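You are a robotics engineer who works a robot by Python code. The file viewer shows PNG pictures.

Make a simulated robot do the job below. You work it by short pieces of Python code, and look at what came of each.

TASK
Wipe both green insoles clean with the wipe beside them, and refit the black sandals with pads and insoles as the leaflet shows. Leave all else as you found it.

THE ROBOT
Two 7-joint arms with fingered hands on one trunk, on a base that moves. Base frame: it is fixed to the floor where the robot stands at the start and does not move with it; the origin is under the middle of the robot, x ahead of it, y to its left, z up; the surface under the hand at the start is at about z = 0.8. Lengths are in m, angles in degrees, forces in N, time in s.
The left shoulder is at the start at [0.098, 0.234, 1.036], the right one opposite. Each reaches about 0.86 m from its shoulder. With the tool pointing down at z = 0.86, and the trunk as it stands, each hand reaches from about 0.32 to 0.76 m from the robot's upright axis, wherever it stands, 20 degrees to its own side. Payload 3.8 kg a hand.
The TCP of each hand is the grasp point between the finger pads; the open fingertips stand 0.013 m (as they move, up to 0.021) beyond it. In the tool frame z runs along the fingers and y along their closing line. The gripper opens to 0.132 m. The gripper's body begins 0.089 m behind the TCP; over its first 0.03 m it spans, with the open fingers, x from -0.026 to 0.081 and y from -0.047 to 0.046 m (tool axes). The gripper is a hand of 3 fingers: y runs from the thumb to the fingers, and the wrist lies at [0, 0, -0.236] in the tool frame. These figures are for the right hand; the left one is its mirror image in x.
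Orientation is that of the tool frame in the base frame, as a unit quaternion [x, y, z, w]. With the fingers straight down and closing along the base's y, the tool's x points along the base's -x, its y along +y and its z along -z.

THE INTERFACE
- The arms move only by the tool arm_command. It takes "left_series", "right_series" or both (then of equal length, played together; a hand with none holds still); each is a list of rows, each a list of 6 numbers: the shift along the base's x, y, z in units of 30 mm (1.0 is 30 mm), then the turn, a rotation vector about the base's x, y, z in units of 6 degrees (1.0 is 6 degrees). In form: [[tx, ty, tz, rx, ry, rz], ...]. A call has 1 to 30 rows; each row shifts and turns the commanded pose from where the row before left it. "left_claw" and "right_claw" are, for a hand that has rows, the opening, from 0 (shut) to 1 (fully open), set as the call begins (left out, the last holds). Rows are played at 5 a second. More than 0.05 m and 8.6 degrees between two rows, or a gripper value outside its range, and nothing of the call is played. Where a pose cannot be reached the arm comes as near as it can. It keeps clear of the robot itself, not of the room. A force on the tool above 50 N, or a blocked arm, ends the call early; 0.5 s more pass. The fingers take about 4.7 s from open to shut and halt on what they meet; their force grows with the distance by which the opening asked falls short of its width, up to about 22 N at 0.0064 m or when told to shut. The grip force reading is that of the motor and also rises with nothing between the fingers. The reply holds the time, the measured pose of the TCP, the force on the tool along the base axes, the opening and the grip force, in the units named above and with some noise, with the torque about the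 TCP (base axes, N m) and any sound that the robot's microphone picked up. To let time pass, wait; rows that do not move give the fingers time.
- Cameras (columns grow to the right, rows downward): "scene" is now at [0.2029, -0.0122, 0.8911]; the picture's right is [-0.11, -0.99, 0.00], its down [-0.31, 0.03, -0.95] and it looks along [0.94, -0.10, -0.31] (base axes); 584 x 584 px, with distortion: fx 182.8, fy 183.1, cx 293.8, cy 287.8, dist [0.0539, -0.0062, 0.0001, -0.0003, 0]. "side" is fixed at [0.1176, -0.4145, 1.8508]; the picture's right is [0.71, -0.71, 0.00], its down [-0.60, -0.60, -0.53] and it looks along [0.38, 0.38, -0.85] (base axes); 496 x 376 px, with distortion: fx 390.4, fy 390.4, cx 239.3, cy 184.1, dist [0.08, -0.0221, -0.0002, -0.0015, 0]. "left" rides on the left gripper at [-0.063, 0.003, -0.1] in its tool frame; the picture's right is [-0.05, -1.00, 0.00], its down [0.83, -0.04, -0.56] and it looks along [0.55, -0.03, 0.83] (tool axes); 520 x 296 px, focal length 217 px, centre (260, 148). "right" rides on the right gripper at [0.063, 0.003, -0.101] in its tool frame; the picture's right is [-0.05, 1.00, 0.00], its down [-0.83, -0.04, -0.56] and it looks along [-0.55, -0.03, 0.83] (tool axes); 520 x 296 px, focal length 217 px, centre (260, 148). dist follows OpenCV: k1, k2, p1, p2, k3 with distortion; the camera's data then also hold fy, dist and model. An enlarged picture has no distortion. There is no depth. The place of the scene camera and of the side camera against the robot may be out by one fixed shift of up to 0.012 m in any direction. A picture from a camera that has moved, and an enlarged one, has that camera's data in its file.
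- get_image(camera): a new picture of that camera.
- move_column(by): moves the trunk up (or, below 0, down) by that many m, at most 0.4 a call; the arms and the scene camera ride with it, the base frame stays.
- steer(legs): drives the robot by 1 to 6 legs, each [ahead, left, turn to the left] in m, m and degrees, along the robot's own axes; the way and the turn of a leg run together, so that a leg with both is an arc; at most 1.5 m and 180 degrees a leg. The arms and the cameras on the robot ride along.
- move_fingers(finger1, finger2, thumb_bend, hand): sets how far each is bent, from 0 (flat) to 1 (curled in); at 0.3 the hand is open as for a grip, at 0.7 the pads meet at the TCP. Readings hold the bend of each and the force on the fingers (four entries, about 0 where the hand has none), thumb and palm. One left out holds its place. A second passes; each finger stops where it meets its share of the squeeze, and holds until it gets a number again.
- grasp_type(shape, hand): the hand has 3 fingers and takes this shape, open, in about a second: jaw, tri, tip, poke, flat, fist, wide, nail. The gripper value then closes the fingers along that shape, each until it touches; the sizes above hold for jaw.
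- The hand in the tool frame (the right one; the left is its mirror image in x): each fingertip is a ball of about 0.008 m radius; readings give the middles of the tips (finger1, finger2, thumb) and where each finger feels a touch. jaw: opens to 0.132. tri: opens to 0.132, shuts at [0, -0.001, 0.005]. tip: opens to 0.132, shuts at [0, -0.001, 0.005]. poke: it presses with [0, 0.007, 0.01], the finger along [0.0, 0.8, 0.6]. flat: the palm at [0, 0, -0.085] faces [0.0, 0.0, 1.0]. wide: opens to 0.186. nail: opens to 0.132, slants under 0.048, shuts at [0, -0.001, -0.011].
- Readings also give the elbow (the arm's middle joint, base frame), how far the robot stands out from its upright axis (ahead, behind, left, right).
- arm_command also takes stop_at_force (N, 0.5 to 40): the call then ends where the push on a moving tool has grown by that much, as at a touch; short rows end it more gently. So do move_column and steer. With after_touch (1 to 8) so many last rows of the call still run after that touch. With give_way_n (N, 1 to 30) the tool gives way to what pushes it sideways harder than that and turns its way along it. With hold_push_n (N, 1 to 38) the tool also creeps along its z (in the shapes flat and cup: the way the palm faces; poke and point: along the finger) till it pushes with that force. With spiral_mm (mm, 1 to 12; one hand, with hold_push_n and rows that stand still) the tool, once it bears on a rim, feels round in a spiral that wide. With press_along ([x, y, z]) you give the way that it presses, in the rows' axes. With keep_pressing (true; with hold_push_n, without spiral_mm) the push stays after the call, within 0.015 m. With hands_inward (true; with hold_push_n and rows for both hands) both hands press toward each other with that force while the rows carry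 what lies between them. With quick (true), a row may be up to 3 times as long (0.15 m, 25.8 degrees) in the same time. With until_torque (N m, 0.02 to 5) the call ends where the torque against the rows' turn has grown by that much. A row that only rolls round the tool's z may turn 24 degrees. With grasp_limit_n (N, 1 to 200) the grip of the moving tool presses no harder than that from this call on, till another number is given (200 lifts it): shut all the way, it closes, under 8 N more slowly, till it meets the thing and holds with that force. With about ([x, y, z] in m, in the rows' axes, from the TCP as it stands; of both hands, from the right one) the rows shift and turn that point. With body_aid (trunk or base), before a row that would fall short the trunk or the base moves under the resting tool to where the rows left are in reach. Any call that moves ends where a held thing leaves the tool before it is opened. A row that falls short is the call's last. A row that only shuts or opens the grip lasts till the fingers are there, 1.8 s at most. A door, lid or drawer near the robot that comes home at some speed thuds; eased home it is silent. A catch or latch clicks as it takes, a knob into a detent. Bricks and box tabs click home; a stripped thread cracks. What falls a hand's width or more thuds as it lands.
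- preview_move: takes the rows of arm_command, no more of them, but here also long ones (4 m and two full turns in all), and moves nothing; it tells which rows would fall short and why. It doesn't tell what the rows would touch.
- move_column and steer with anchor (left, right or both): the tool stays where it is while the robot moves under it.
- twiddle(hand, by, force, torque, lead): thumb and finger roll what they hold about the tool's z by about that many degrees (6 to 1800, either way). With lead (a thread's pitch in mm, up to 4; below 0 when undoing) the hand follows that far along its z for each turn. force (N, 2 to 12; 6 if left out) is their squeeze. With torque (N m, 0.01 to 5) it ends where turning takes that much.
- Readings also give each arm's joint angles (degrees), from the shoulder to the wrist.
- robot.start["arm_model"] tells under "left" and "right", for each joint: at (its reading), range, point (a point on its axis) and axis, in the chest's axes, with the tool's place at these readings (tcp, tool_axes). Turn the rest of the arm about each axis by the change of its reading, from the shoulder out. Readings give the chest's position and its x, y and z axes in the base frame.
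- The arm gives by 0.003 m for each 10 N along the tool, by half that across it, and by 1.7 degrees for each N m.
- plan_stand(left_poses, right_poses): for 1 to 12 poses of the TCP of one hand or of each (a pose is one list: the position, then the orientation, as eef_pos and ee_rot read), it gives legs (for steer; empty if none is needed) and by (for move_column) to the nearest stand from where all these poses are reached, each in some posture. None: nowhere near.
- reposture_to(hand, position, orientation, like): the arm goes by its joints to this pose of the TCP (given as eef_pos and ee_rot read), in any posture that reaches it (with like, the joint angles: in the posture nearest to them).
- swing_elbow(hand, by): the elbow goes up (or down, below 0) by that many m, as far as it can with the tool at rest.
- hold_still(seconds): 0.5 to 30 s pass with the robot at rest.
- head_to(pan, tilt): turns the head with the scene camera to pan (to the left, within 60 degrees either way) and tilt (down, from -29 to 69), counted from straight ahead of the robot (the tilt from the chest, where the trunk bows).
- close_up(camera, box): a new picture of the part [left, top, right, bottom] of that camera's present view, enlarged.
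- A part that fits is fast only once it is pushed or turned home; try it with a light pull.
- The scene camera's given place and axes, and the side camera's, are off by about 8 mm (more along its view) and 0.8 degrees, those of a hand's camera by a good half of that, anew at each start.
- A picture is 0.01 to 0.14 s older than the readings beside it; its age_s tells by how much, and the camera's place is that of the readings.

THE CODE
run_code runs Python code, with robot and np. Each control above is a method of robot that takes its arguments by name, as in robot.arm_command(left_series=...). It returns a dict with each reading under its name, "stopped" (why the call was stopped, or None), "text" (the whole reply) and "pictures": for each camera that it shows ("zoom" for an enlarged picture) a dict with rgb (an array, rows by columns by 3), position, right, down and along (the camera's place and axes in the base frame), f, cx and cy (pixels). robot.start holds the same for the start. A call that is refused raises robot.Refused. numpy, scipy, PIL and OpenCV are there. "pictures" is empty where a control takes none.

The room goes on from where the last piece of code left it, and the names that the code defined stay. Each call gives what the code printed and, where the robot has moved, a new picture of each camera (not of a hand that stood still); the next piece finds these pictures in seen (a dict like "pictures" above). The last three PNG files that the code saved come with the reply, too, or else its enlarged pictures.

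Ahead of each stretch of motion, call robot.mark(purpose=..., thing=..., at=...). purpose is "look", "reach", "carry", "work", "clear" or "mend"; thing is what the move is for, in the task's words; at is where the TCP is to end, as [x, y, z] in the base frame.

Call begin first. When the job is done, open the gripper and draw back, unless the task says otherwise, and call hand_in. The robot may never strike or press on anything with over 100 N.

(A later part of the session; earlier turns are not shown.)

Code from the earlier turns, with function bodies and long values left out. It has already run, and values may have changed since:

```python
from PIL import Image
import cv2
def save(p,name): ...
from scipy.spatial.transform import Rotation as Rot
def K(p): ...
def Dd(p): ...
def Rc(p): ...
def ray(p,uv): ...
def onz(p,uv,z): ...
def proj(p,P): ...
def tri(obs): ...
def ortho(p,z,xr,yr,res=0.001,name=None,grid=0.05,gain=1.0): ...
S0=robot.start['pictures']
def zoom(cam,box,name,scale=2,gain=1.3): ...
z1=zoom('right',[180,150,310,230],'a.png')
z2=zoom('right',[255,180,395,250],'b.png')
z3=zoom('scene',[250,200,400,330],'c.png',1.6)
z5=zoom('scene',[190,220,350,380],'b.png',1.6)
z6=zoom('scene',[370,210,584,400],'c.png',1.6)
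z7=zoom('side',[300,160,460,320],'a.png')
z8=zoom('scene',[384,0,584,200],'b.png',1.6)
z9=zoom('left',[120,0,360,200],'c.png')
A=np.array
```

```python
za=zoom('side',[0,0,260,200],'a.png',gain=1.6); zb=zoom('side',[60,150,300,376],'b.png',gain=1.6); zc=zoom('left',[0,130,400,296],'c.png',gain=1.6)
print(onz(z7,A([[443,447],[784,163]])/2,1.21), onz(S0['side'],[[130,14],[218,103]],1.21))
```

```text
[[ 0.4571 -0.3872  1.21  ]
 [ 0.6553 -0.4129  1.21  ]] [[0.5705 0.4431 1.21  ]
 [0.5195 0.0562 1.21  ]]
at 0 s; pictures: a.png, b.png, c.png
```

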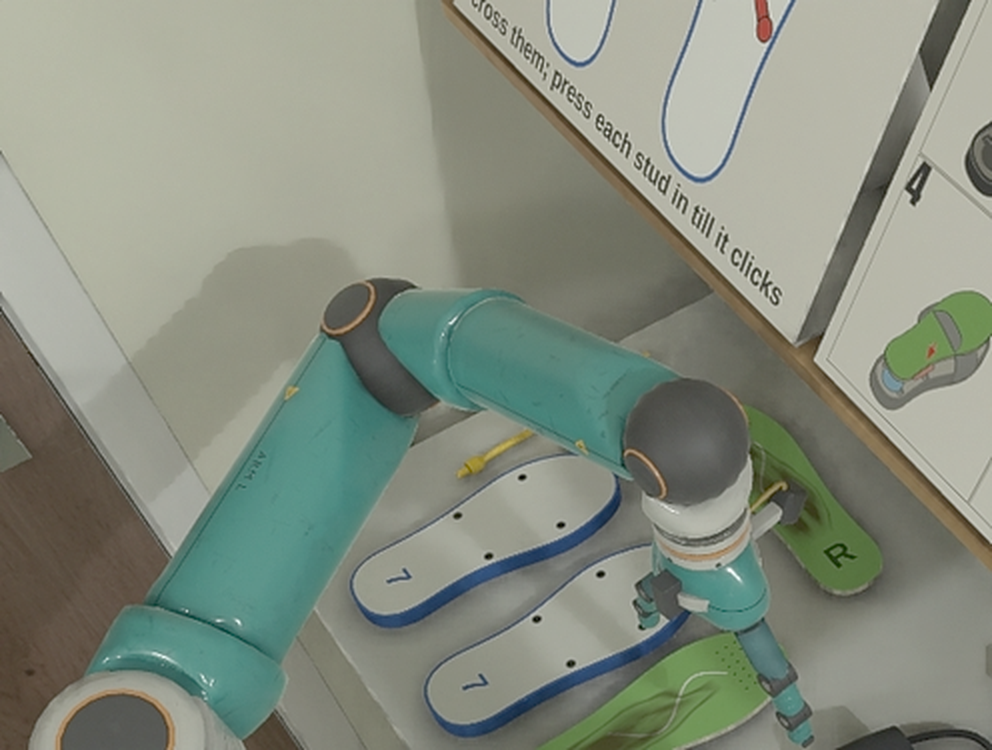

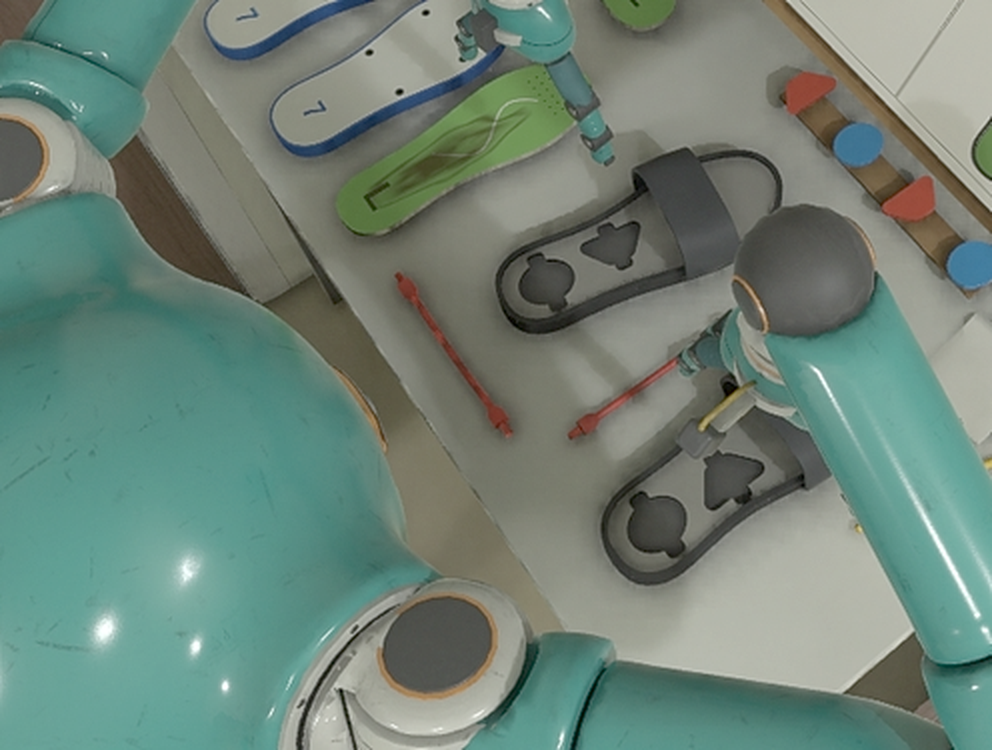

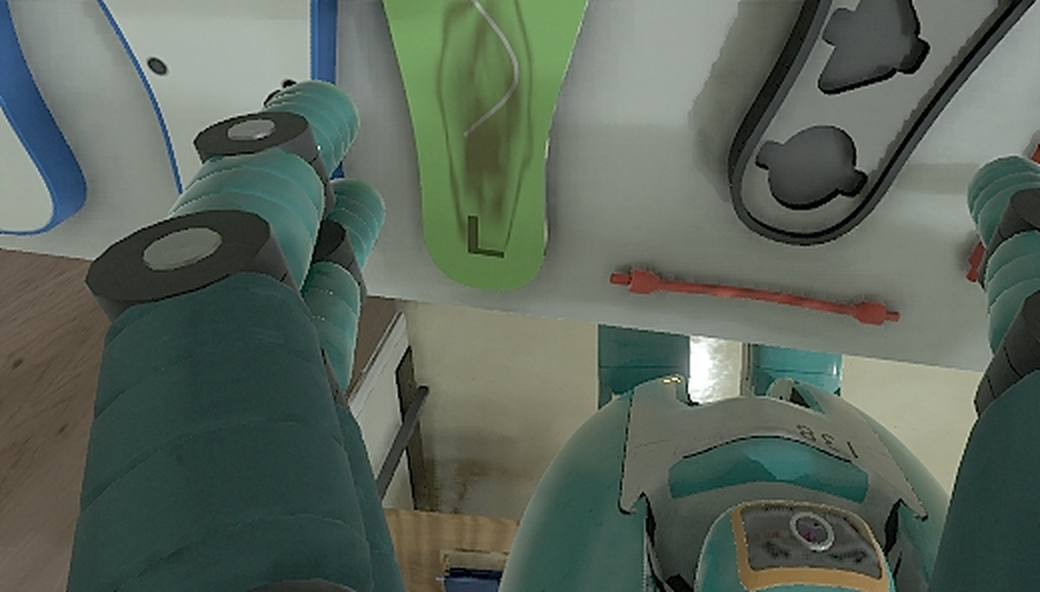

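```python
from scipy.spatial.transform import Slerp
from scipy.interpolate import PchipInterpolator
from scipy.optimize import least_squares
R0=Rot.from_quat([0,1,0,0])
def ori(yaw=0,tilt=0,tdir=0):
    # yaw about base z; tilt: fingers lean toward compass direction tdir (deg from +x)
    ax=A([np.sin(np.radians(tdir)),-np.cos(np.radians(tdir)),0])
    return Rot.from_rotvec(ax*np.radians(tilt))*Rot.from_euler('z',yaw,degrees=True)*R0
print(ori(0,20,0).apply([0,0,1]))
ST=dict(robot.start)
CMD={h:[A(ST[h+'_eef_pos'],float),Rot.from_quat(ST[h+'_ee_rot'])] for h in('left','right')}
def row(p0,r0,p1,r1): return list(np.r_[(A(p1)-p0)/0.03,np.degrees((r1*r0.inv()).as_rotvec())/6])
def prev(h,wps):
    p,r=CMD[h];rows=[]
    for q,s in wps: rows.append([float(x) for x in row(p,r,q,s)]);p,r=A(q),s
    o=robot.preview_move(**{h+'_series':rows});return o
o=prev('right',[([0.45,-0.33,0.89],ori()),([0.565,-0.305,0.815],ori())]);print(o)
for P,Rr in [([0.29,-0.2,0.83],ori()),([0.36,-0.215,0.83],ori()),([0.36,0.01,0.83],ori()),([0.67,-0.015,0.825],ori()),([0.29,0.18,0.83],ori()),([0.29,0.18,0.83],ori(60)),([0.46,0.17,0.83],ori(60)),([0.655,0.22,0.83],ori(40,30,40))]:
    print(P,prev('right',[(P,Rr)])['text'])
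pose=lambda p,r:[float(x) for x in list(p)+list(r.as_quat())]
print(robot.plan_stand(right_poses=[pose([0.655,0.22,0.83],ori(60)),pose([0.67,0.36,0.83],ori(60))])['text'])
print(robot.plan_stand(left_poses=[pose([0.565,-0.305,0.815],ori(-60))])['text'])
```

```text
[ 0.342   0.     -0.9397]
{'stopped': None, 'text': 'every row is in reach\nright fingertips at the last pose, as now bent (base frame): [[0.554, -0.231, 0.81], [0.578, -0.231, 0.81], [0.566, -0.38, 0.811]]', 'every row is in reach': '', 'right fingertips at the last pose, as now bent (base frame)': [[0.554, -0.231, 0.81], [0.578, -0.231, 0.81], [0.566, -0.38, 0.811]], 'pictures': {}}
[0.29, -0.2, 0.83] right hand would fall short: row 1 (row 1: joint 4 at its end (1 is at the shoulder); short by 0.076 m and 0.0 degrees; the last pose is in reach with the trunk moved by 0.05 m; with body_aid the robot looks for a place from which the rows are in reach)
right fingertips at the last pose, as now bent (base frame): [[0.279, -0.126, 0.825], [0.303, -0.126, 0.825], [0.291, -0.275, 0.826]]
[0.36, -0.215, 0.83] every row is in reach
right fingertips at the last pose, as now bent (base frame): [[0.349, -0.141, 0.825], [0.373, -0.141, 0.825], [0.361, -0.29, 0.826]]
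[0.36, 0.01, 0.83] every row is in reach
right fingertips at the last pose, as now bent (base frame): [[0.349, 0.084, 0.825], [0.373, 0.084, 0.825], [0.361, -0.065, 0.826]]
[0.67, -0.015, 0.825] every row is in reach
right fingertips at the last pose, as now bent (base frame): [[0.659, 0.059, 0.82], [0.683, 0.059, 0.82], [0.671, -0.09, 0.821]]
[0.29, 0.18, 0.83] every row is in reach
right fingertips at the last pose, as now bent (base frame): [[0.279, 0.254, 0.825], [0.303, 0.254, 0.825], [0.291, 0.105, 0.826]]
[0.29, 0.18, 0.83] every row is in reach
right fingertips at the last pose, as now bent (base frame): [[0.221, 0.206, 0.825], [0.233, 0.227, 0.825], [0.356, 0.142, 0.826]]
[0.46, 0.17, 0.83] right hand would fall short: row 1 (row 1: the arm would meet the other arm; short by 0.19 m and 25.0 degrees; the last pose is in reach with the trunk moved by 0.1 m; with body_aid the robot looks for a place from which the rows are in reach)
right fingertips at the last pose, as now bent (base frame): [[0.391, 0.196, 0.825], [0.403, 0.217, 0.825], [0.526, 0.132, 0.826]]
[0.655, 0.22, 0.83] right hand would fall short: row 1 (row 1: the arm would meet the other arm; short by 0.184 m and 15.0 degrees; another posture of the arm reaches the last pose; with body_aid the robot looks for a place from which the rows are in reach)
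right fingertips at the last pose, as now bent (base frame): [[0.602, 0.271, 0.82], [0.618, 0.285, 0.832], [0.705, 0.163, 0.826]]
legs: [[0.075, 0.225, 0.0], [0.0, 0.0, 30.0]]
by: 0.0
legs: [[0.0, 0.0, -60.0]]
by: 0.0
at 0 s; pictures: scene, side
```

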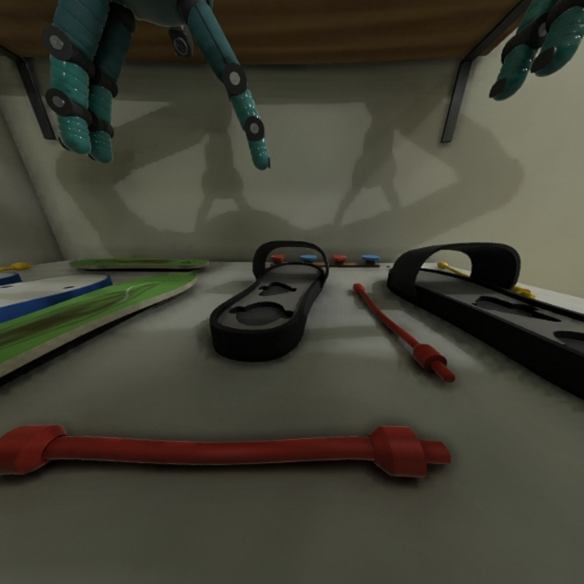

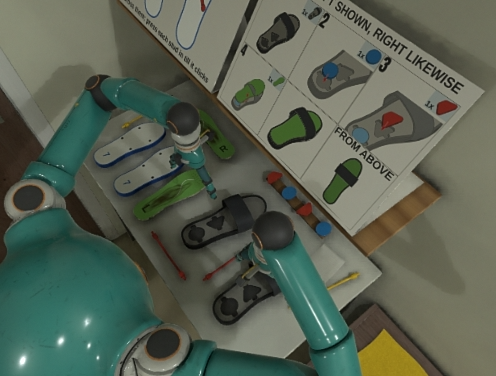

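```python
print('wipe',onz(z1,A([[272,118],[602,108]])/2,0.803),onz(z1,A([[614,376],[322,382]])/2,0.806))
print('wall floor',onz(zb,A([[262,302],[315,278]])/2,0))
print('table left edge',onz(za,A([[712,297],[415,447],[315,608]])/2,0.8))
d=ray(z6,A([[450,180]])/1.6)[0];o=z6['position'];print('strap top',o+d*(0.392-o[0])/d[0])
d=ray(z5,A([[570,120],[570,136]])/1.6);print('strap top',[o+e*(0.465-o[0])/e[0] for e in d])
LOG=[]
def upd(r):
    for k,v in r.items():
        if k!='pictures': ST[k]=v
    return r
def cur(h): return A(ST[h+'_eef_pos'],float),Rot.from_quat(ST[h+'_ee_rot'])
def show(r,hs=('right',)):
    print('t',r.get('time'),'stopped',r['stopped'])
    for h in hs:
        p,q=cur(h);z=q.apply([0,0,1]);y=q.apply([0,1,0])
        print(h,p,'yaw %.1f'%np.degrees(np.arctan2(-y[0],y[1])),'z',z.round(3),'F',ST[h+'_force'],'w',ST[h+'_gripper_width'],'gf',ST[h+'_finger_force'],ST[h+'_finger forces'],'\n  J',ST[h+'_joint angles'],'elb',ST[h+'_elbow'],'tips',ST[h+'_fingertips'])
    ex=[l for l in r['text'].split('\n') if not l.startswith(('left_','right_','time','trunk','robot x','stands','chest','head')) or 'touch' in l or 'mean' in l]
    if ex: print(ex)
def shelf_clear(c,rad):
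    dx=max(0,(0.457+0.137*(c[1]+0.387)-c[0])*0.99);dz=max(0,1.185-c[2]);return np.hypot(dx,dz)-rad
def path(h,wps,v=0.028,w=6.5,n=None,start=None):
    p0,r0=start or cur(h)
    P=[p0]+[A(p,float) for p,_ in wps];Rs=[r0]
    for _,r in wps: Rs.append(r if r is not None else Rs[-1])
    d=[max(np.linalg.norm(P[i+1]-P[i])/v,np.degrees((Rs[i+1]*Rs[i].inv()).magnitude())/w,1e-3) for i in range(len(wps))]
    s=np.r_[0,np.cumsum(d)]
    if n is None: n=int(np.ceil(s[-1]))+2
    k=np.arange(n);sp=np.minimum(1,np.minimum(k+1,n-k)/3.);u=np.r_[0,np.cumsum(sp)]/sp.sum()*s[-1];u=np.clip(u,0,s[-1])
    pp=PchipInterpolator(s,A(P))(u);rr=Slerp(s,Rot.concatenate(Rs))(u)
    rows=[[float(x) for x in row(pp[i],rr[i],pp[i+1],rr[i+1])] for i in range(n)]
    cl=min(shelf_clear(pp[i]+rr[i].apply([0,0,-0.236]),0.04) for i in range(n+1))
    return rows,cl,pp,rr
def go(h,wps,claw=None,v=0.028,w=6.5,n=None,tail=0,quiet=False,**kw):
    rows,cl,_,_=path(h,wps,v,w,n)
    assert cl>0.008,('shelf',cl)
    a={h+'_series':rows+[[0]*6]*tail}
    if claw is not None: a[h+'_claw']=float(claw)
    r=upd(robot.arm_command(**a,**kw))
    if not quiet: show(r,(h,))
    return r
def go2(wl,wr,cl=None,cr=None,v=0.028,w=6.5,n=None,**kw):
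    n=n or max(len(path('left',wl,v,w)[0]),len(path('right',wr,v,w)[0]))
    L,c1,_,_=path('left',wl,v,w,n);R_,c2,_,_=path('right',wr,v,w,n)
    assert min(c1,c2)>0.008,('shelf',c1,c2)
    a=dict(left_series=L,right_series=R_)
    if cl is not None:a['left_claw']=float(cl)
    if cr is not None:a['right_claw']=float(cr)
    r=upd(robot.arm_command(**a,**kw));show(r,('left','right'));return r
W=[([0.44,-0.305,0.925],ori(0,14,0)),([0.51,-0.31,0.89],ori(0,8,0)),([0.562,-0.307,0.855],ori())]
rows,cl,pp,rr=path('right',W,n=16);print(cl);print(pp);print(robot.preview_move(right_series=rows)['text'])
r=robot.get_image(camera='right');print(r.keys(),r['text'])
```

```text
wipe [[ 0.5232 -0.3421  0.803 ]
 [ 0.5241 -0.2665  0.803 ]] [[ 0.6089 -0.2685  0.806 ]
 [ 0.6074 -0.3435  0.806 ]]
wall floor [[ 0.2395  0.634   0.    ]
 [ 0.3207  0.6097 -0.    ]]
table left edge [[0.78   0.5172 0.8   ]
 [0.4537 0.5625 0.8   ]
 [0.2854 0.471  0.8   ]]
strap top [ 0.392  -0.2217  0.8722]
strap top [array([ 0.465 , -0.0323,  0.8729]), array([ 0.465 , -0.0323,  0.8693])]
0.01572758086072401
[[ 0.3594 -0.2513  0.9894]
 [ 0.363  -0.2555  0.9856]
 [ 0.3704 -0.2638  0.9782]
 [ 0.3821 -0.2752  0.9674]
 [ 0.3945 -0.2853  0.957 ]
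 [ 0.4076 -0.2937  0.947 ]
 [ 0.4212 -0.3001  0.9373]
 [ 0.4353 -0.3042  0.9279]
 [ 0.4502 -0.3063  0.9191]
 [ 0.4666 -0.3079  0.9111]
 [ 0.4836 -0.3092  0.9033]
 [ 0.5005 -0.3099  0.8952]
 [ 0.5165 -0.31    0.8862]
 [ 0.532  -0.3095  0.8764]
 [ 0.5471 -0.3085  0.8659]
 [ 0.5571 -0.3076  0.8587]
 [ 0.562  -0.307   0.855 ]]
every row is in reach
right fingertips at the last pose, as now bent (base frame): [[0.551, -0.233, 0.85], [0.575, -0.233, 0.85], [0.563, -0.382, 0.851]]
dict_keys(['stopped', 'text', 'taken', 'pictures']) taken
at 0 s; pictures: scene, side
```

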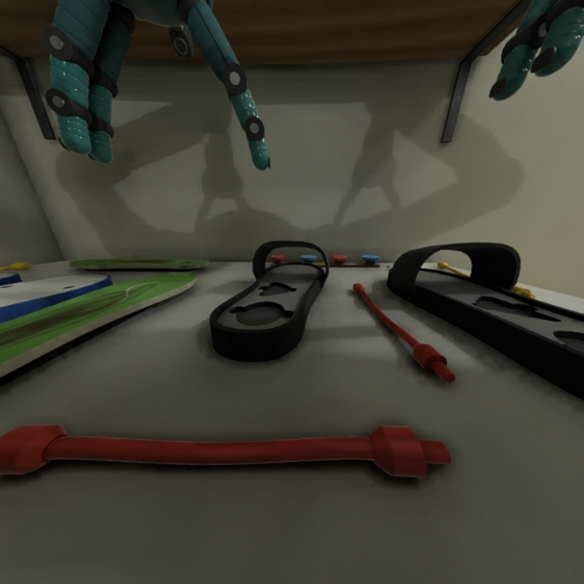

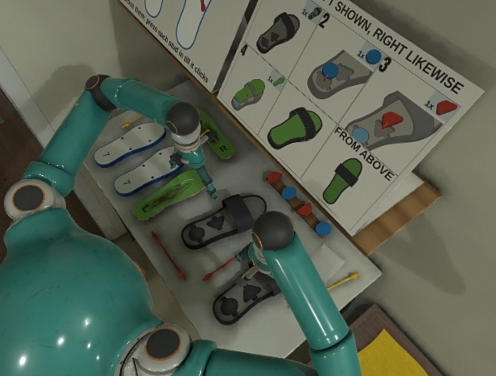

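```python
import time
def hires(cam,k=3,box=None):
    W_,H_={'left':(520,296),'right':(520,296),'scene':(584,584),'side':(496,376)}[cam]
    base=robot.get_image(camera=cam)['pictures'][cam]
    l,t,r_,b=box or (0,0,W_,H_)
    out=dict(position=A(base['position']),right=A(base['right']),down=A(base['down']),along=A(base['along']),f=base['f']*k,cx=(base['cx']-l)*k,cy=(base['cy']-t)*k,cam=cam)
    w,h=int((r_-l)*k),int((b-t)*k);U,V=np.meshgrid(np.arange(w),np.arange(h))
    D=np.c_[((U-out['cx'])/out['f']).ravel(),((V-out['cy'])/out['f']).ravel(),np.ones(U.size)]
    acc=np.zeros((h,w,3));wt=np.zeros((h,w))
    tw,th=W_/k,H_/k
    nx=max(1,int(np.ceil((r_-l-4)/(tw-4)-1e-6)));ny=max(1,int(np.ceil((b-t-4)/(th-4)-1e-6)))
    for x in np.linspace(l,max(l,r_-tw),nx):
        for y in np.linspace(t,max(t,b-th),ny):
            p=robot.close_up(camera=cam,box=[int(round(x)),int(round(y)),min(W_,int(round(x+tw))),min(H_,int(round(y+th)))])['pictures']['zoom']
            c=D@Rc(out)@np.linalg.inv(Rc(p)) if np.dot(p['along'],out['along'])<0.9995 else D
            u=(c[:,0]/c[:,2]*p['f']+p['cx']).reshape(h,w).astype(np.float32);v=(c[:,1]/c[:,2]*p['f']+p['cy']).reshape(h,w).astype(np.float32)
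            m=(u>=0)&(v>=0)&(u<=p['rgb'].shape[1]-1)&(v<=p['rgb'].shape[0]-1)
            acc+=cv2.remap(p['rgb'],u,v,cv2.INTER_CUBIC,borderMode=cv2.BORDER_REPLICATE)*m[...,None];wt+=m
    out['rgb']=(acc/np.maximum(wt,1)[...,None]).astype(np.uint8)
    if cam in('left','right'): out['tcp']=cur(cam);out['tips']=A(ST[cam+'_fingertips'])
    return out
def sv(p,name,gain=1.3,scale=1,box=None):
    a=p['rgb'] if isinstance(p,dict) else p
    if box: a=a[box[1]:box[3],box[0]:box[2]]
    im=Image.fromarray((255*(a/255.)**(1/gain)).astype(np.uint8));im.resize((int(im.width*scale),int(im.height*scale)),Image.LANCZOS).save(name)
t=time.time()
print({k:v for k,v in z1.items() if k!='rgb'});print({k:v for k,v in S0['right'].items() if k!='rgb'})
H={}
H['r0']=hires('right',3,(150,0,520,260));H['l0']=hires('left',3,(40,0,520,200));H['s0']=hires('side',4,(90,90,390,340));H['c0']=hires('scene',3,(0,200,584,500))
print(time.time()-t)
sv(H['r0'],'a.png');sv(H['l0'],'b.png');sv(H['s0'],'c.png')
```

```text
{'position': array([ 0.2976, -0.2478,  1.0902]), 'right': array([ 0.0514,  0.9987, -0.0014]), 'down': array([ 0.8284, -0.0419,  0.5586]), 'along': array([ 0.5579, -0.0298, -0.8294]), 'f': 801.4, 'cx': 315.5, 'cy': -7.4, 'age_s': 0.03}
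{'position': array([ 0.2976, -0.2478,  1.0902]), 'right': array([ 0.0514,  0.9987, -0.0014]), 'down': array([ 0.8284, -0.0419,  0.5586]), 'along': array([ 0.5579, -0.0298, -0.8294]), 'f': 216.6, 'cx': 260.0, 'cy': 148.0, 'age_s': 0.03}
23.095235109329224
at 0 s; pictures: a.png, b.png, c.png
```

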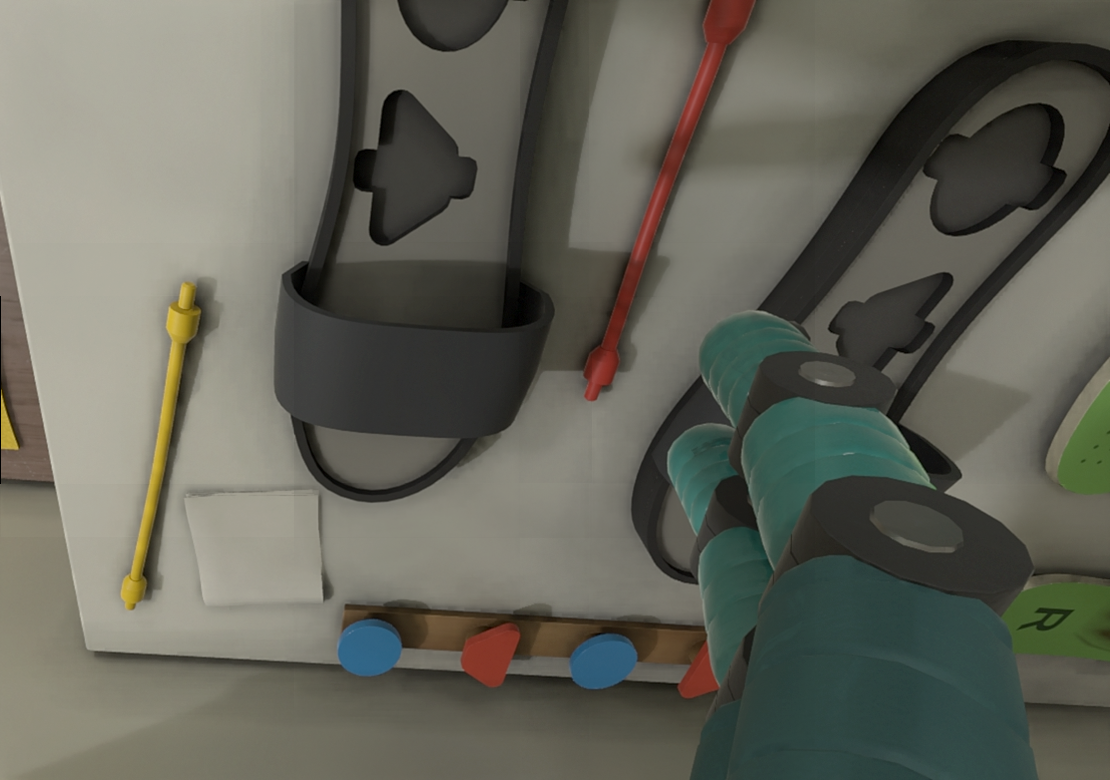

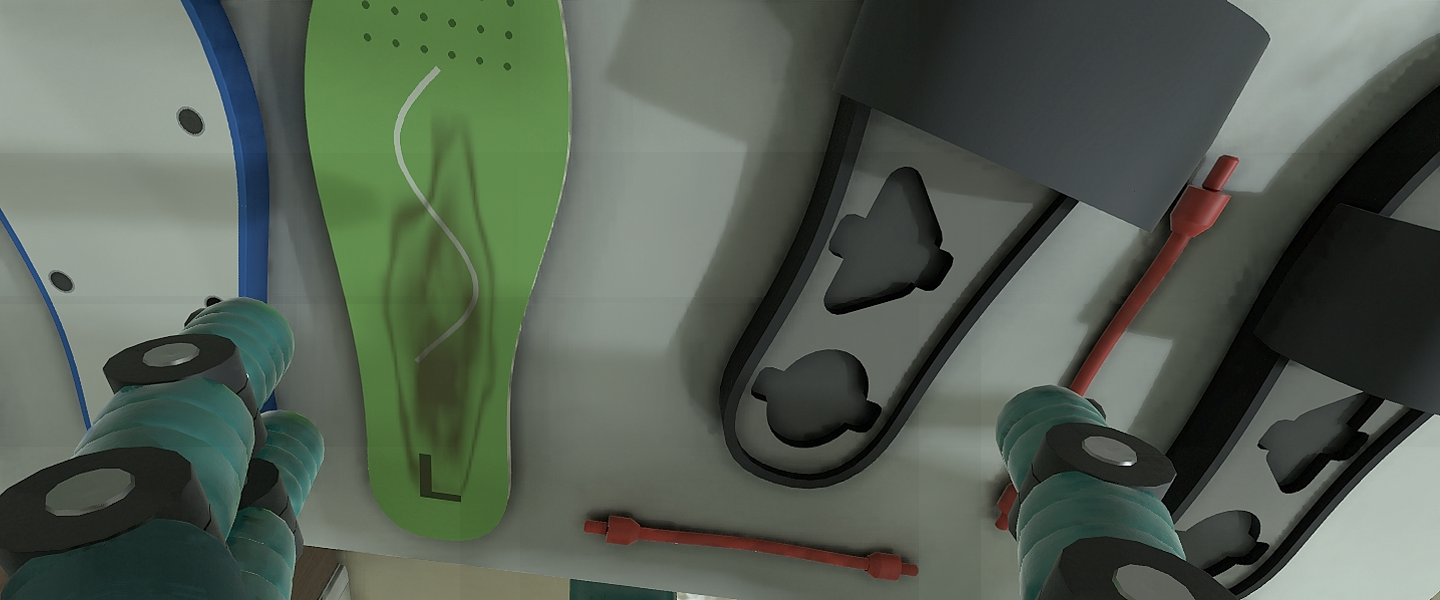

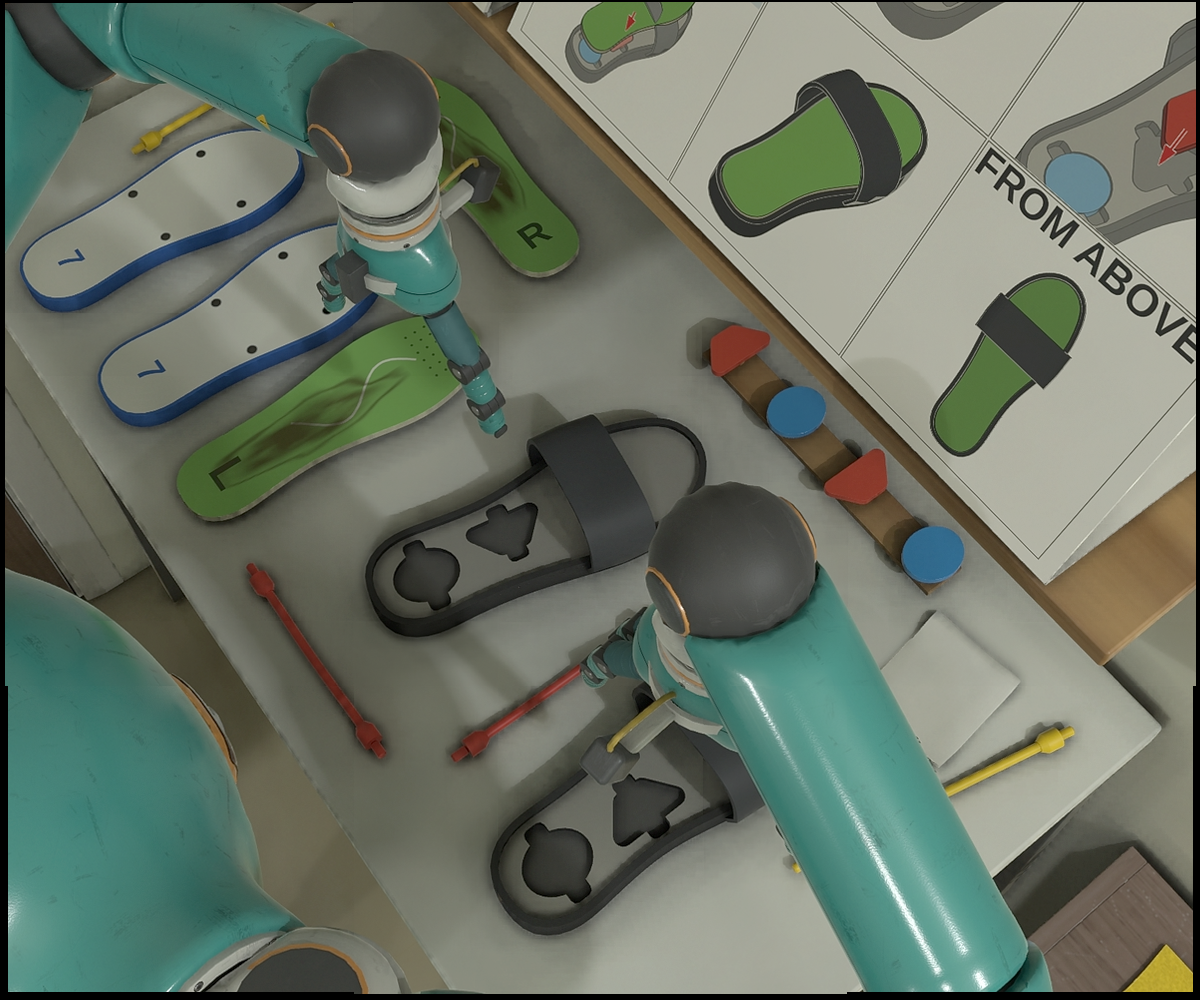

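```python
robot.mark(purpose='reach',thing='wipe',at=[0.57,-0.305,0.85])
WR=[([0.44,-0.305,0.922],ori(0,18,0)),([0.51,-0.31,0.888],ori(0,11,0)),([0.566,-0.306,0.85],ori())]
WL=[([0.465,0.14,0.905],ori(20)),([0.53,0.25,0.882],ori(50)),([0.56,0.35,0.88],ori(75))]
r=go2(WL,WR,cr=0.30,n=18);print(r['stands out'],r['chest position'])
H['r1']=hires('right',3,(90,0,520,200));sv(H['r1'],'a.png')
```

```text
t 4.1 stopped None
left [0.5599 0.3503 0.8793] yaw 74.9 z [-0.002  0.003 -1.   ] F [-0.7, -0.9, -0.1] w 0.1317 gf 0.0 [0.0, 0.0, 0.0, 0.1, 0.0, 0.0] 
  J [112.9, 83.3, -71.9, 89.0, -80.2, 94.3, 17.4] elb [0.2946, 0.4843, 1.0898] tips [[-0.0125, 0.074, 0.0041], [0.0123, 0.074, 0.0042], [0.0004, -0.0745, 0.0043]]
right [ 0.5658 -0.3058  0.8495] yaw 0.1 z [ 0.002 -0.002 -1.   ] F [0.2, 0.0, 0.3] w 0.0386 gf 0.1 [0.1, 0.1, 0.0, 0.0, 0.1, 0.0] 
  J [96.2, 73.3, -48.9, 90.5, 88.7, -101.8, -50.8] elb [0.3233, -0.4688, 1.0231] tips [[0.0121, 0.0277, 0.0053], [-0.0123, 0.0271, 0.0048], [-0.0001, -0.0285, 0.0041]]
["left joints allow a turn about the tool's z of: [190.0, -150.0]", "right joints allow a turn about the tool's z of: [220.0, -120.0]"]
[0.645, 0.282, 0.555, 0.54] [0.0505, 0.0005, 1.0296]
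at 4 s; pictures: scene, right, left, side, a.png
```

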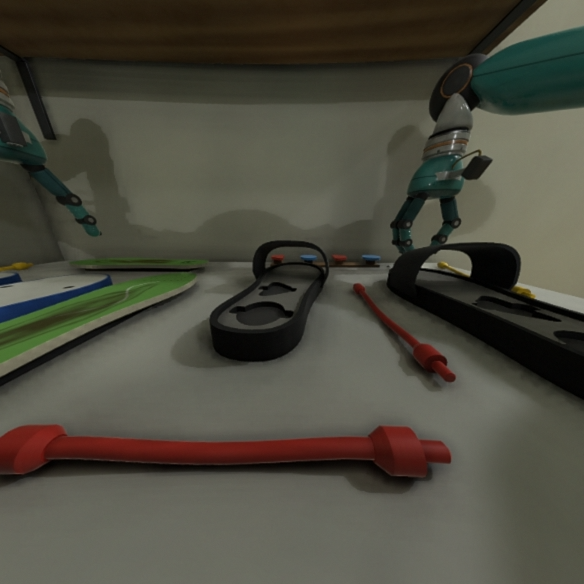

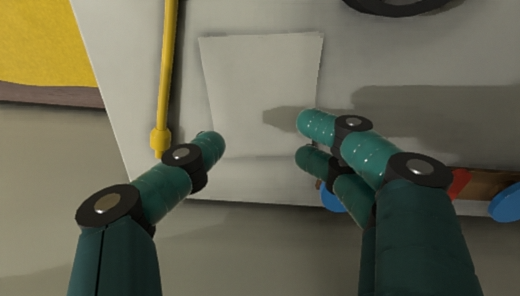

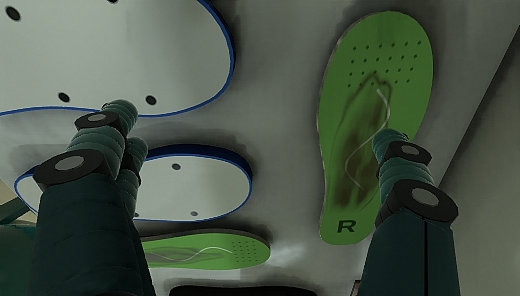

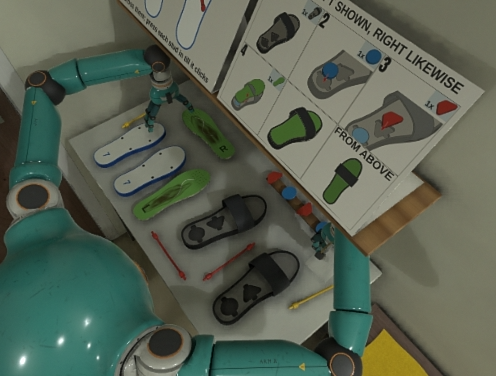

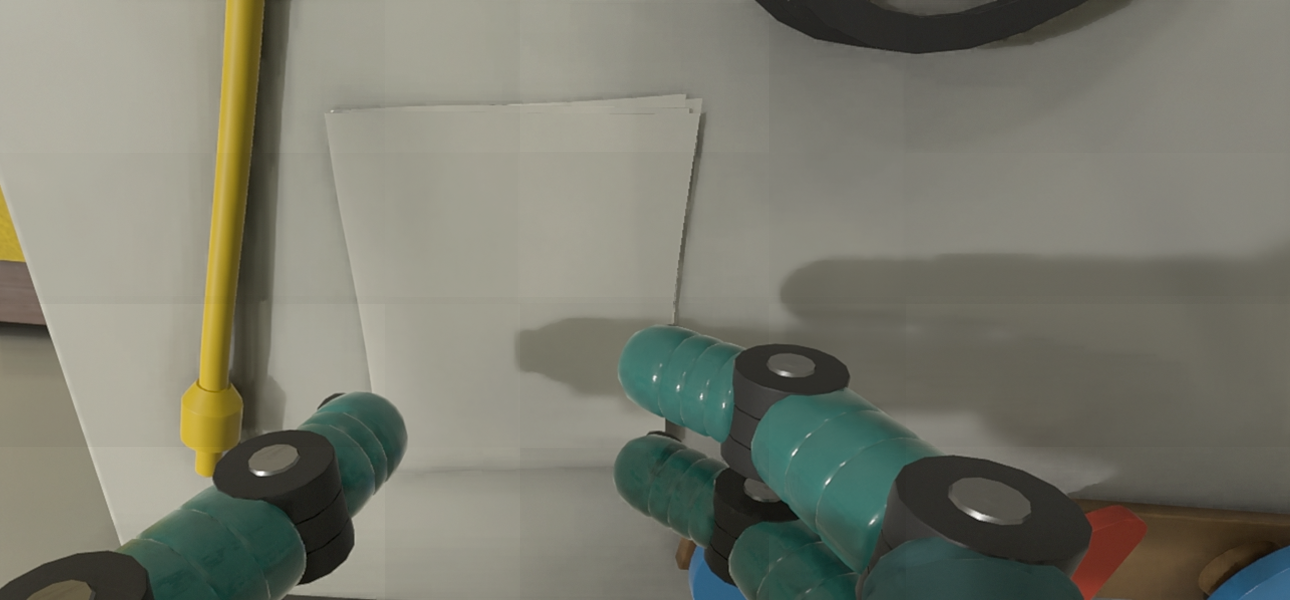

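```python
print(onz(H['r1'],[[326,113],[702,99],[385,470],[665,467]],0.802))
print(tri([(H['r1'],[326,113]),(H['r0'],[186,494])]),tri([(H['r1'],[701,112]),(H['r0'],[318,492])]))
H['l1']=hires('left',3,(90,0,520,296));H['s1']=hires('side',4,(90,90,390,340))
ortho(H['l1'],0.812,(0.25,0.78),(0.08,0.5),0.0005,'a.png',gain=1.4,grid=0.02)
ortho(H['l0'],0.812,(0.22,0.52),(-0.15,0.26),0.0004,'b.png',gain=1.4,grid=0.02)
ortho(H['s1'],0.816,(0.2,0.75),(-0.45,0.55),0.0008,'c.png',gain=1.4)
p,q=H['r1']['tcp'];print(proj(H['r1'],p+q.apply(H['r1']['tips'])))
```

```text
[[ 0.5208 -0.3425  0.802 ]
 [ 0.522  -0.2655  0.802 ]
 [ 0.6117 -0.3446  0.802 ]
 [ 0.6144 -0.2653  0.802 ]]
(array([ 0.5207, -0.3415,  0.8028]), [0.0007135274339639258, 0.0007135274339639177]) (array([ 0.5241, -0.266 ,  0.8019]), [0.0006355407200901409, 0.0006355407200900909])
[[667.5186 331.5182]
 [654.6847 447.1757]
 [363.7337 408.1455]]
at 4 s; pictures: a.png, b.png, c.png
```

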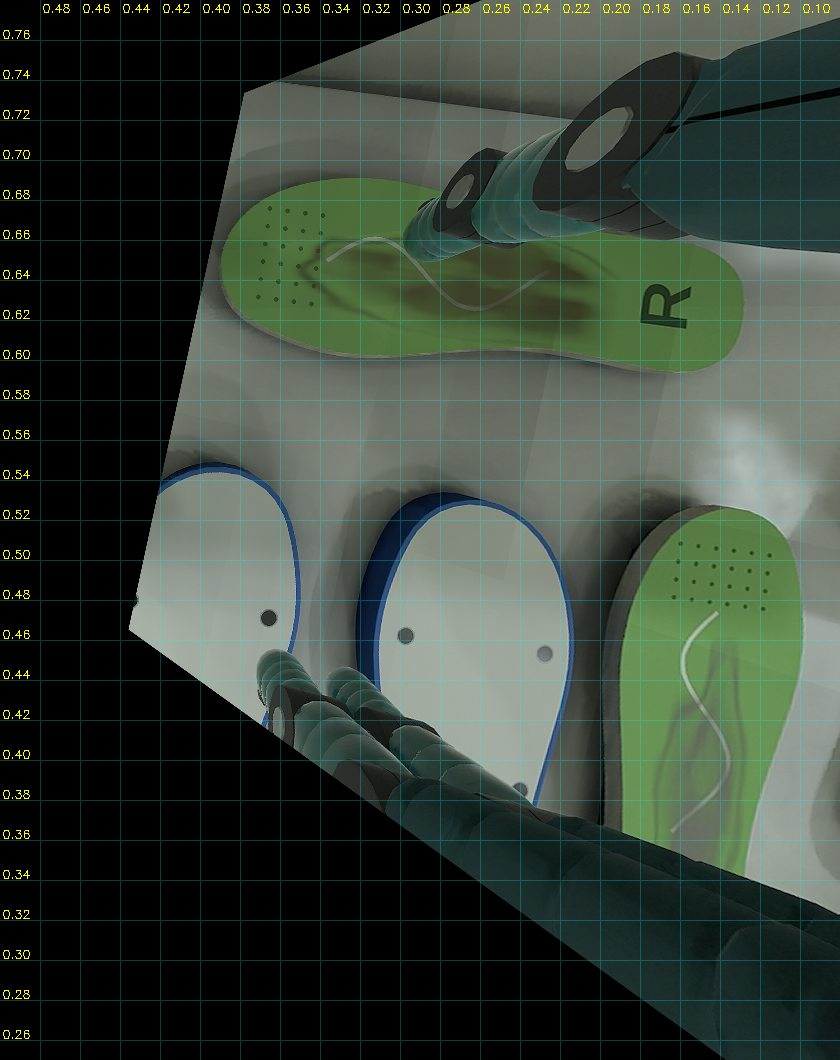

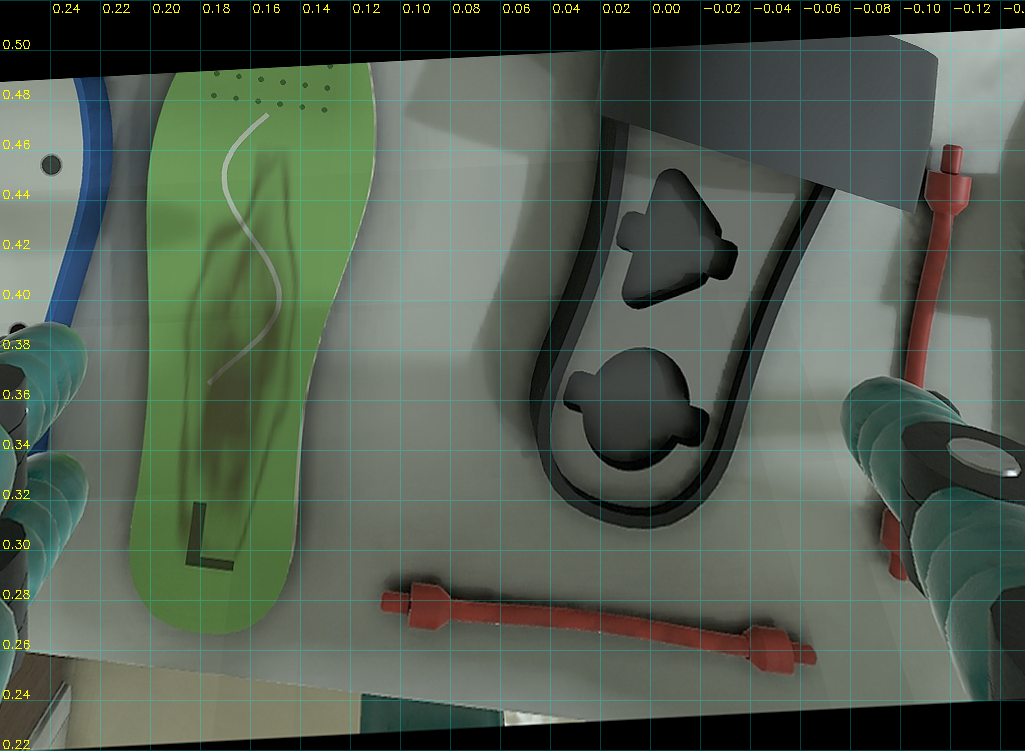

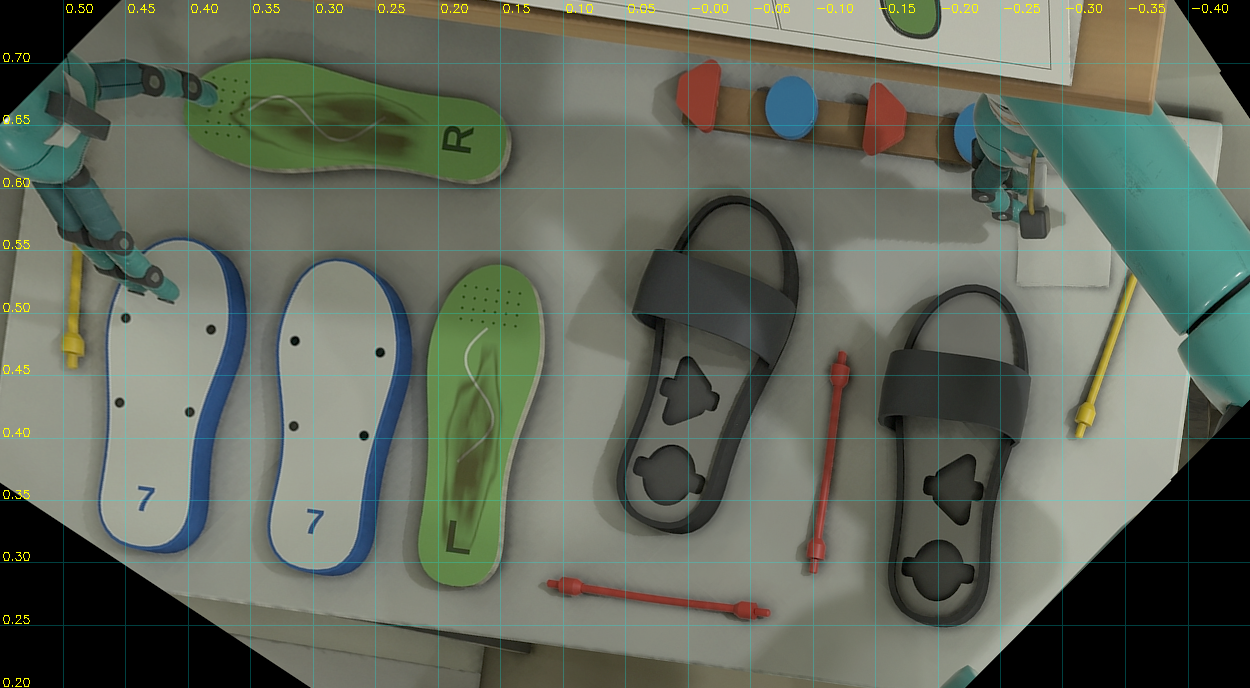

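```python
robot.mark(purpose='reach',thing='wipe',at=[0.572,-0.304,0.813])
r=go('right',[([0.572,-0.304,0.825],ori()),([0.572,-0.304,0.806],ori())],v=0.008,stop_at_force=3)
if r['stopped']:
    r=upd(robot.arm_command(right_series=[[0]*6]*10,right_claw=0.0,hold_push_n=5));show(r)
    H['r2']=hires('right',3,(130,0,430,220));sv(H['r2'],'a.png')
```

```text
t 6.5 stopped stopped in row 8 (right hand): the force on the tool changed by as much as was asked; the commanded pose now lies on the row's line, as far along as the tool got
right [ 0.5725 -0.3054  0.8158] yaw 0.1 z [ 0.004  0.    -1.   ] F [-0.2, -0.5, 1.1] w 0.0391 gf 0.0 [0.0, 0.0, 0.0, 0.0, 0.0, 0.1] 
  J [93.1, 71.7, -49.7, 89.7, 86.2, -98.3, -51.4] elb [0.3235, -0.4676, 1.0125] tips [[0.0121, 0.0277, 0.0053], [-0.0123, 0.0271, 0.0048], [0.0002, -0.0287, 0.0032]]
["right joints allow a turn about the tool's z of: [220.0, -120.0]", "stopped in row 8 (right hand): the force on the tool changed by as much as was asked; the commanded pose now lies on the row's line, as far along as the tool got"]
t 10.7 stopped None
right [ 0.5728 -0.3048  0.8182] yaw 0.1 z [-0.004  0.002 -1.   ] F [0.0, -0.3, 4.1] w 0.0001 gf 21.9 [0.0, 0.1, 0.0, 0.0, 0.0, 0.1] 
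  J [93.3, 71.6, -49.6, 89.1, 86.4, -98.8, -51.7] elb [0.325, -0.4657, 1.011] tips [[0.0115, 0.0048, 0.0061], [-0.0116, 0.006, 0.0061], [0.0003, -0.009, 0.0056]]
['left_mean force: [-0.22, 0.15, -0.12]', 'right_mean force: [-0.16, -0.42, 5.2]', "right joints allow a turn about the tool's z of: [220.0, -120.0]"]
at 11 s; pictures: scene, right, side, a.png
```

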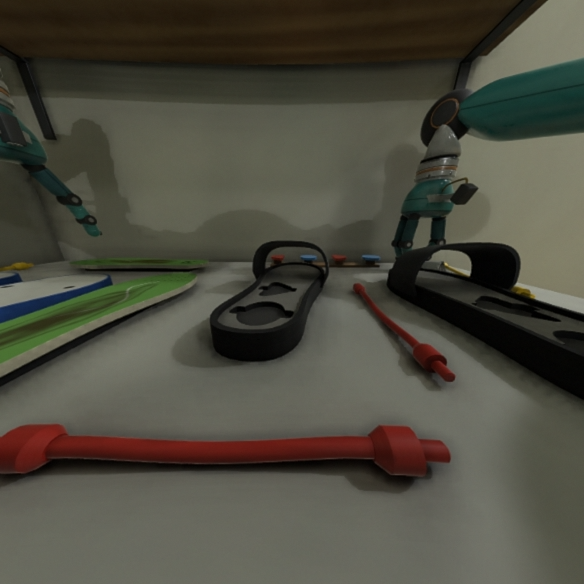

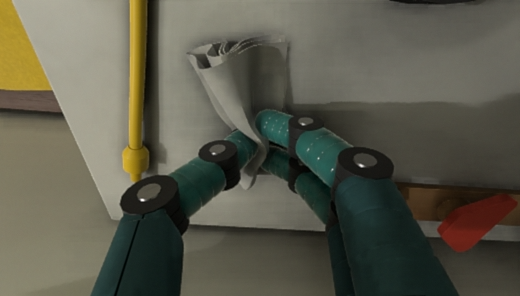

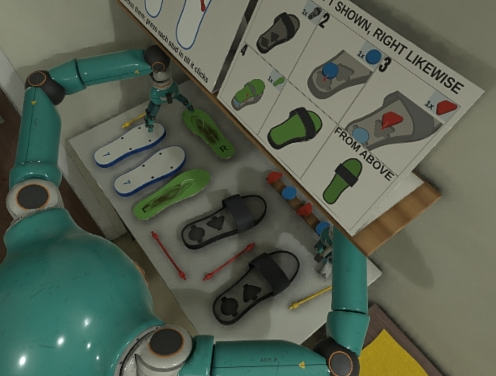

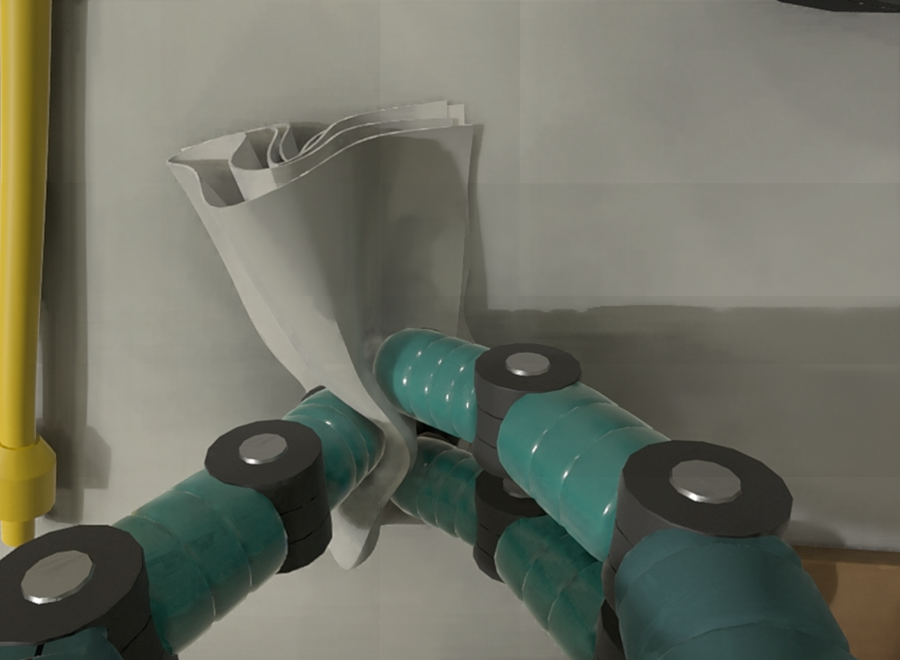

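```python
robot.mark(purpose='carry',thing='wipe',at=[0.465,0.148,0.85])
r=go('right',[([0.574,-0.300,0.855],ori()),([0.585,-0.24,0.89],ori(0,15,45)),([0.59,-0.15,0.895],ori(0,18,45))],v=0.02)
zoom('scene',[300,130,460,290],'a.png',1.4)
print(r['stands out'])
```

```text
t 13.5 stopped None
right [ 0.5897 -0.1515  0.8925] yaw 1.2 z [ 0.222  0.215 -0.951] F [0.1, 0.2, 0.3] w 0.0001 gf 22.1 [0.0, 0.0, 0.0, 0.1, 0.0, 0.0] 
  J [100.6, 62.5, -45.1, 98.1, 84.9, -92.3, -33.2] elb [0.3611, -0.4236, 1.0184] tips [[0.0115, 0.0048, 0.0061], [-0.0116, 0.006, 0.0061], [0.0003, -0.009, 0.0056]]
["right joints allow a turn about the tool's z of: [210.0, -130.0]"]
[0.645, 0.282, 0.555, 0.497]
at 14 s; pictures: scene, right, side, a.png
```

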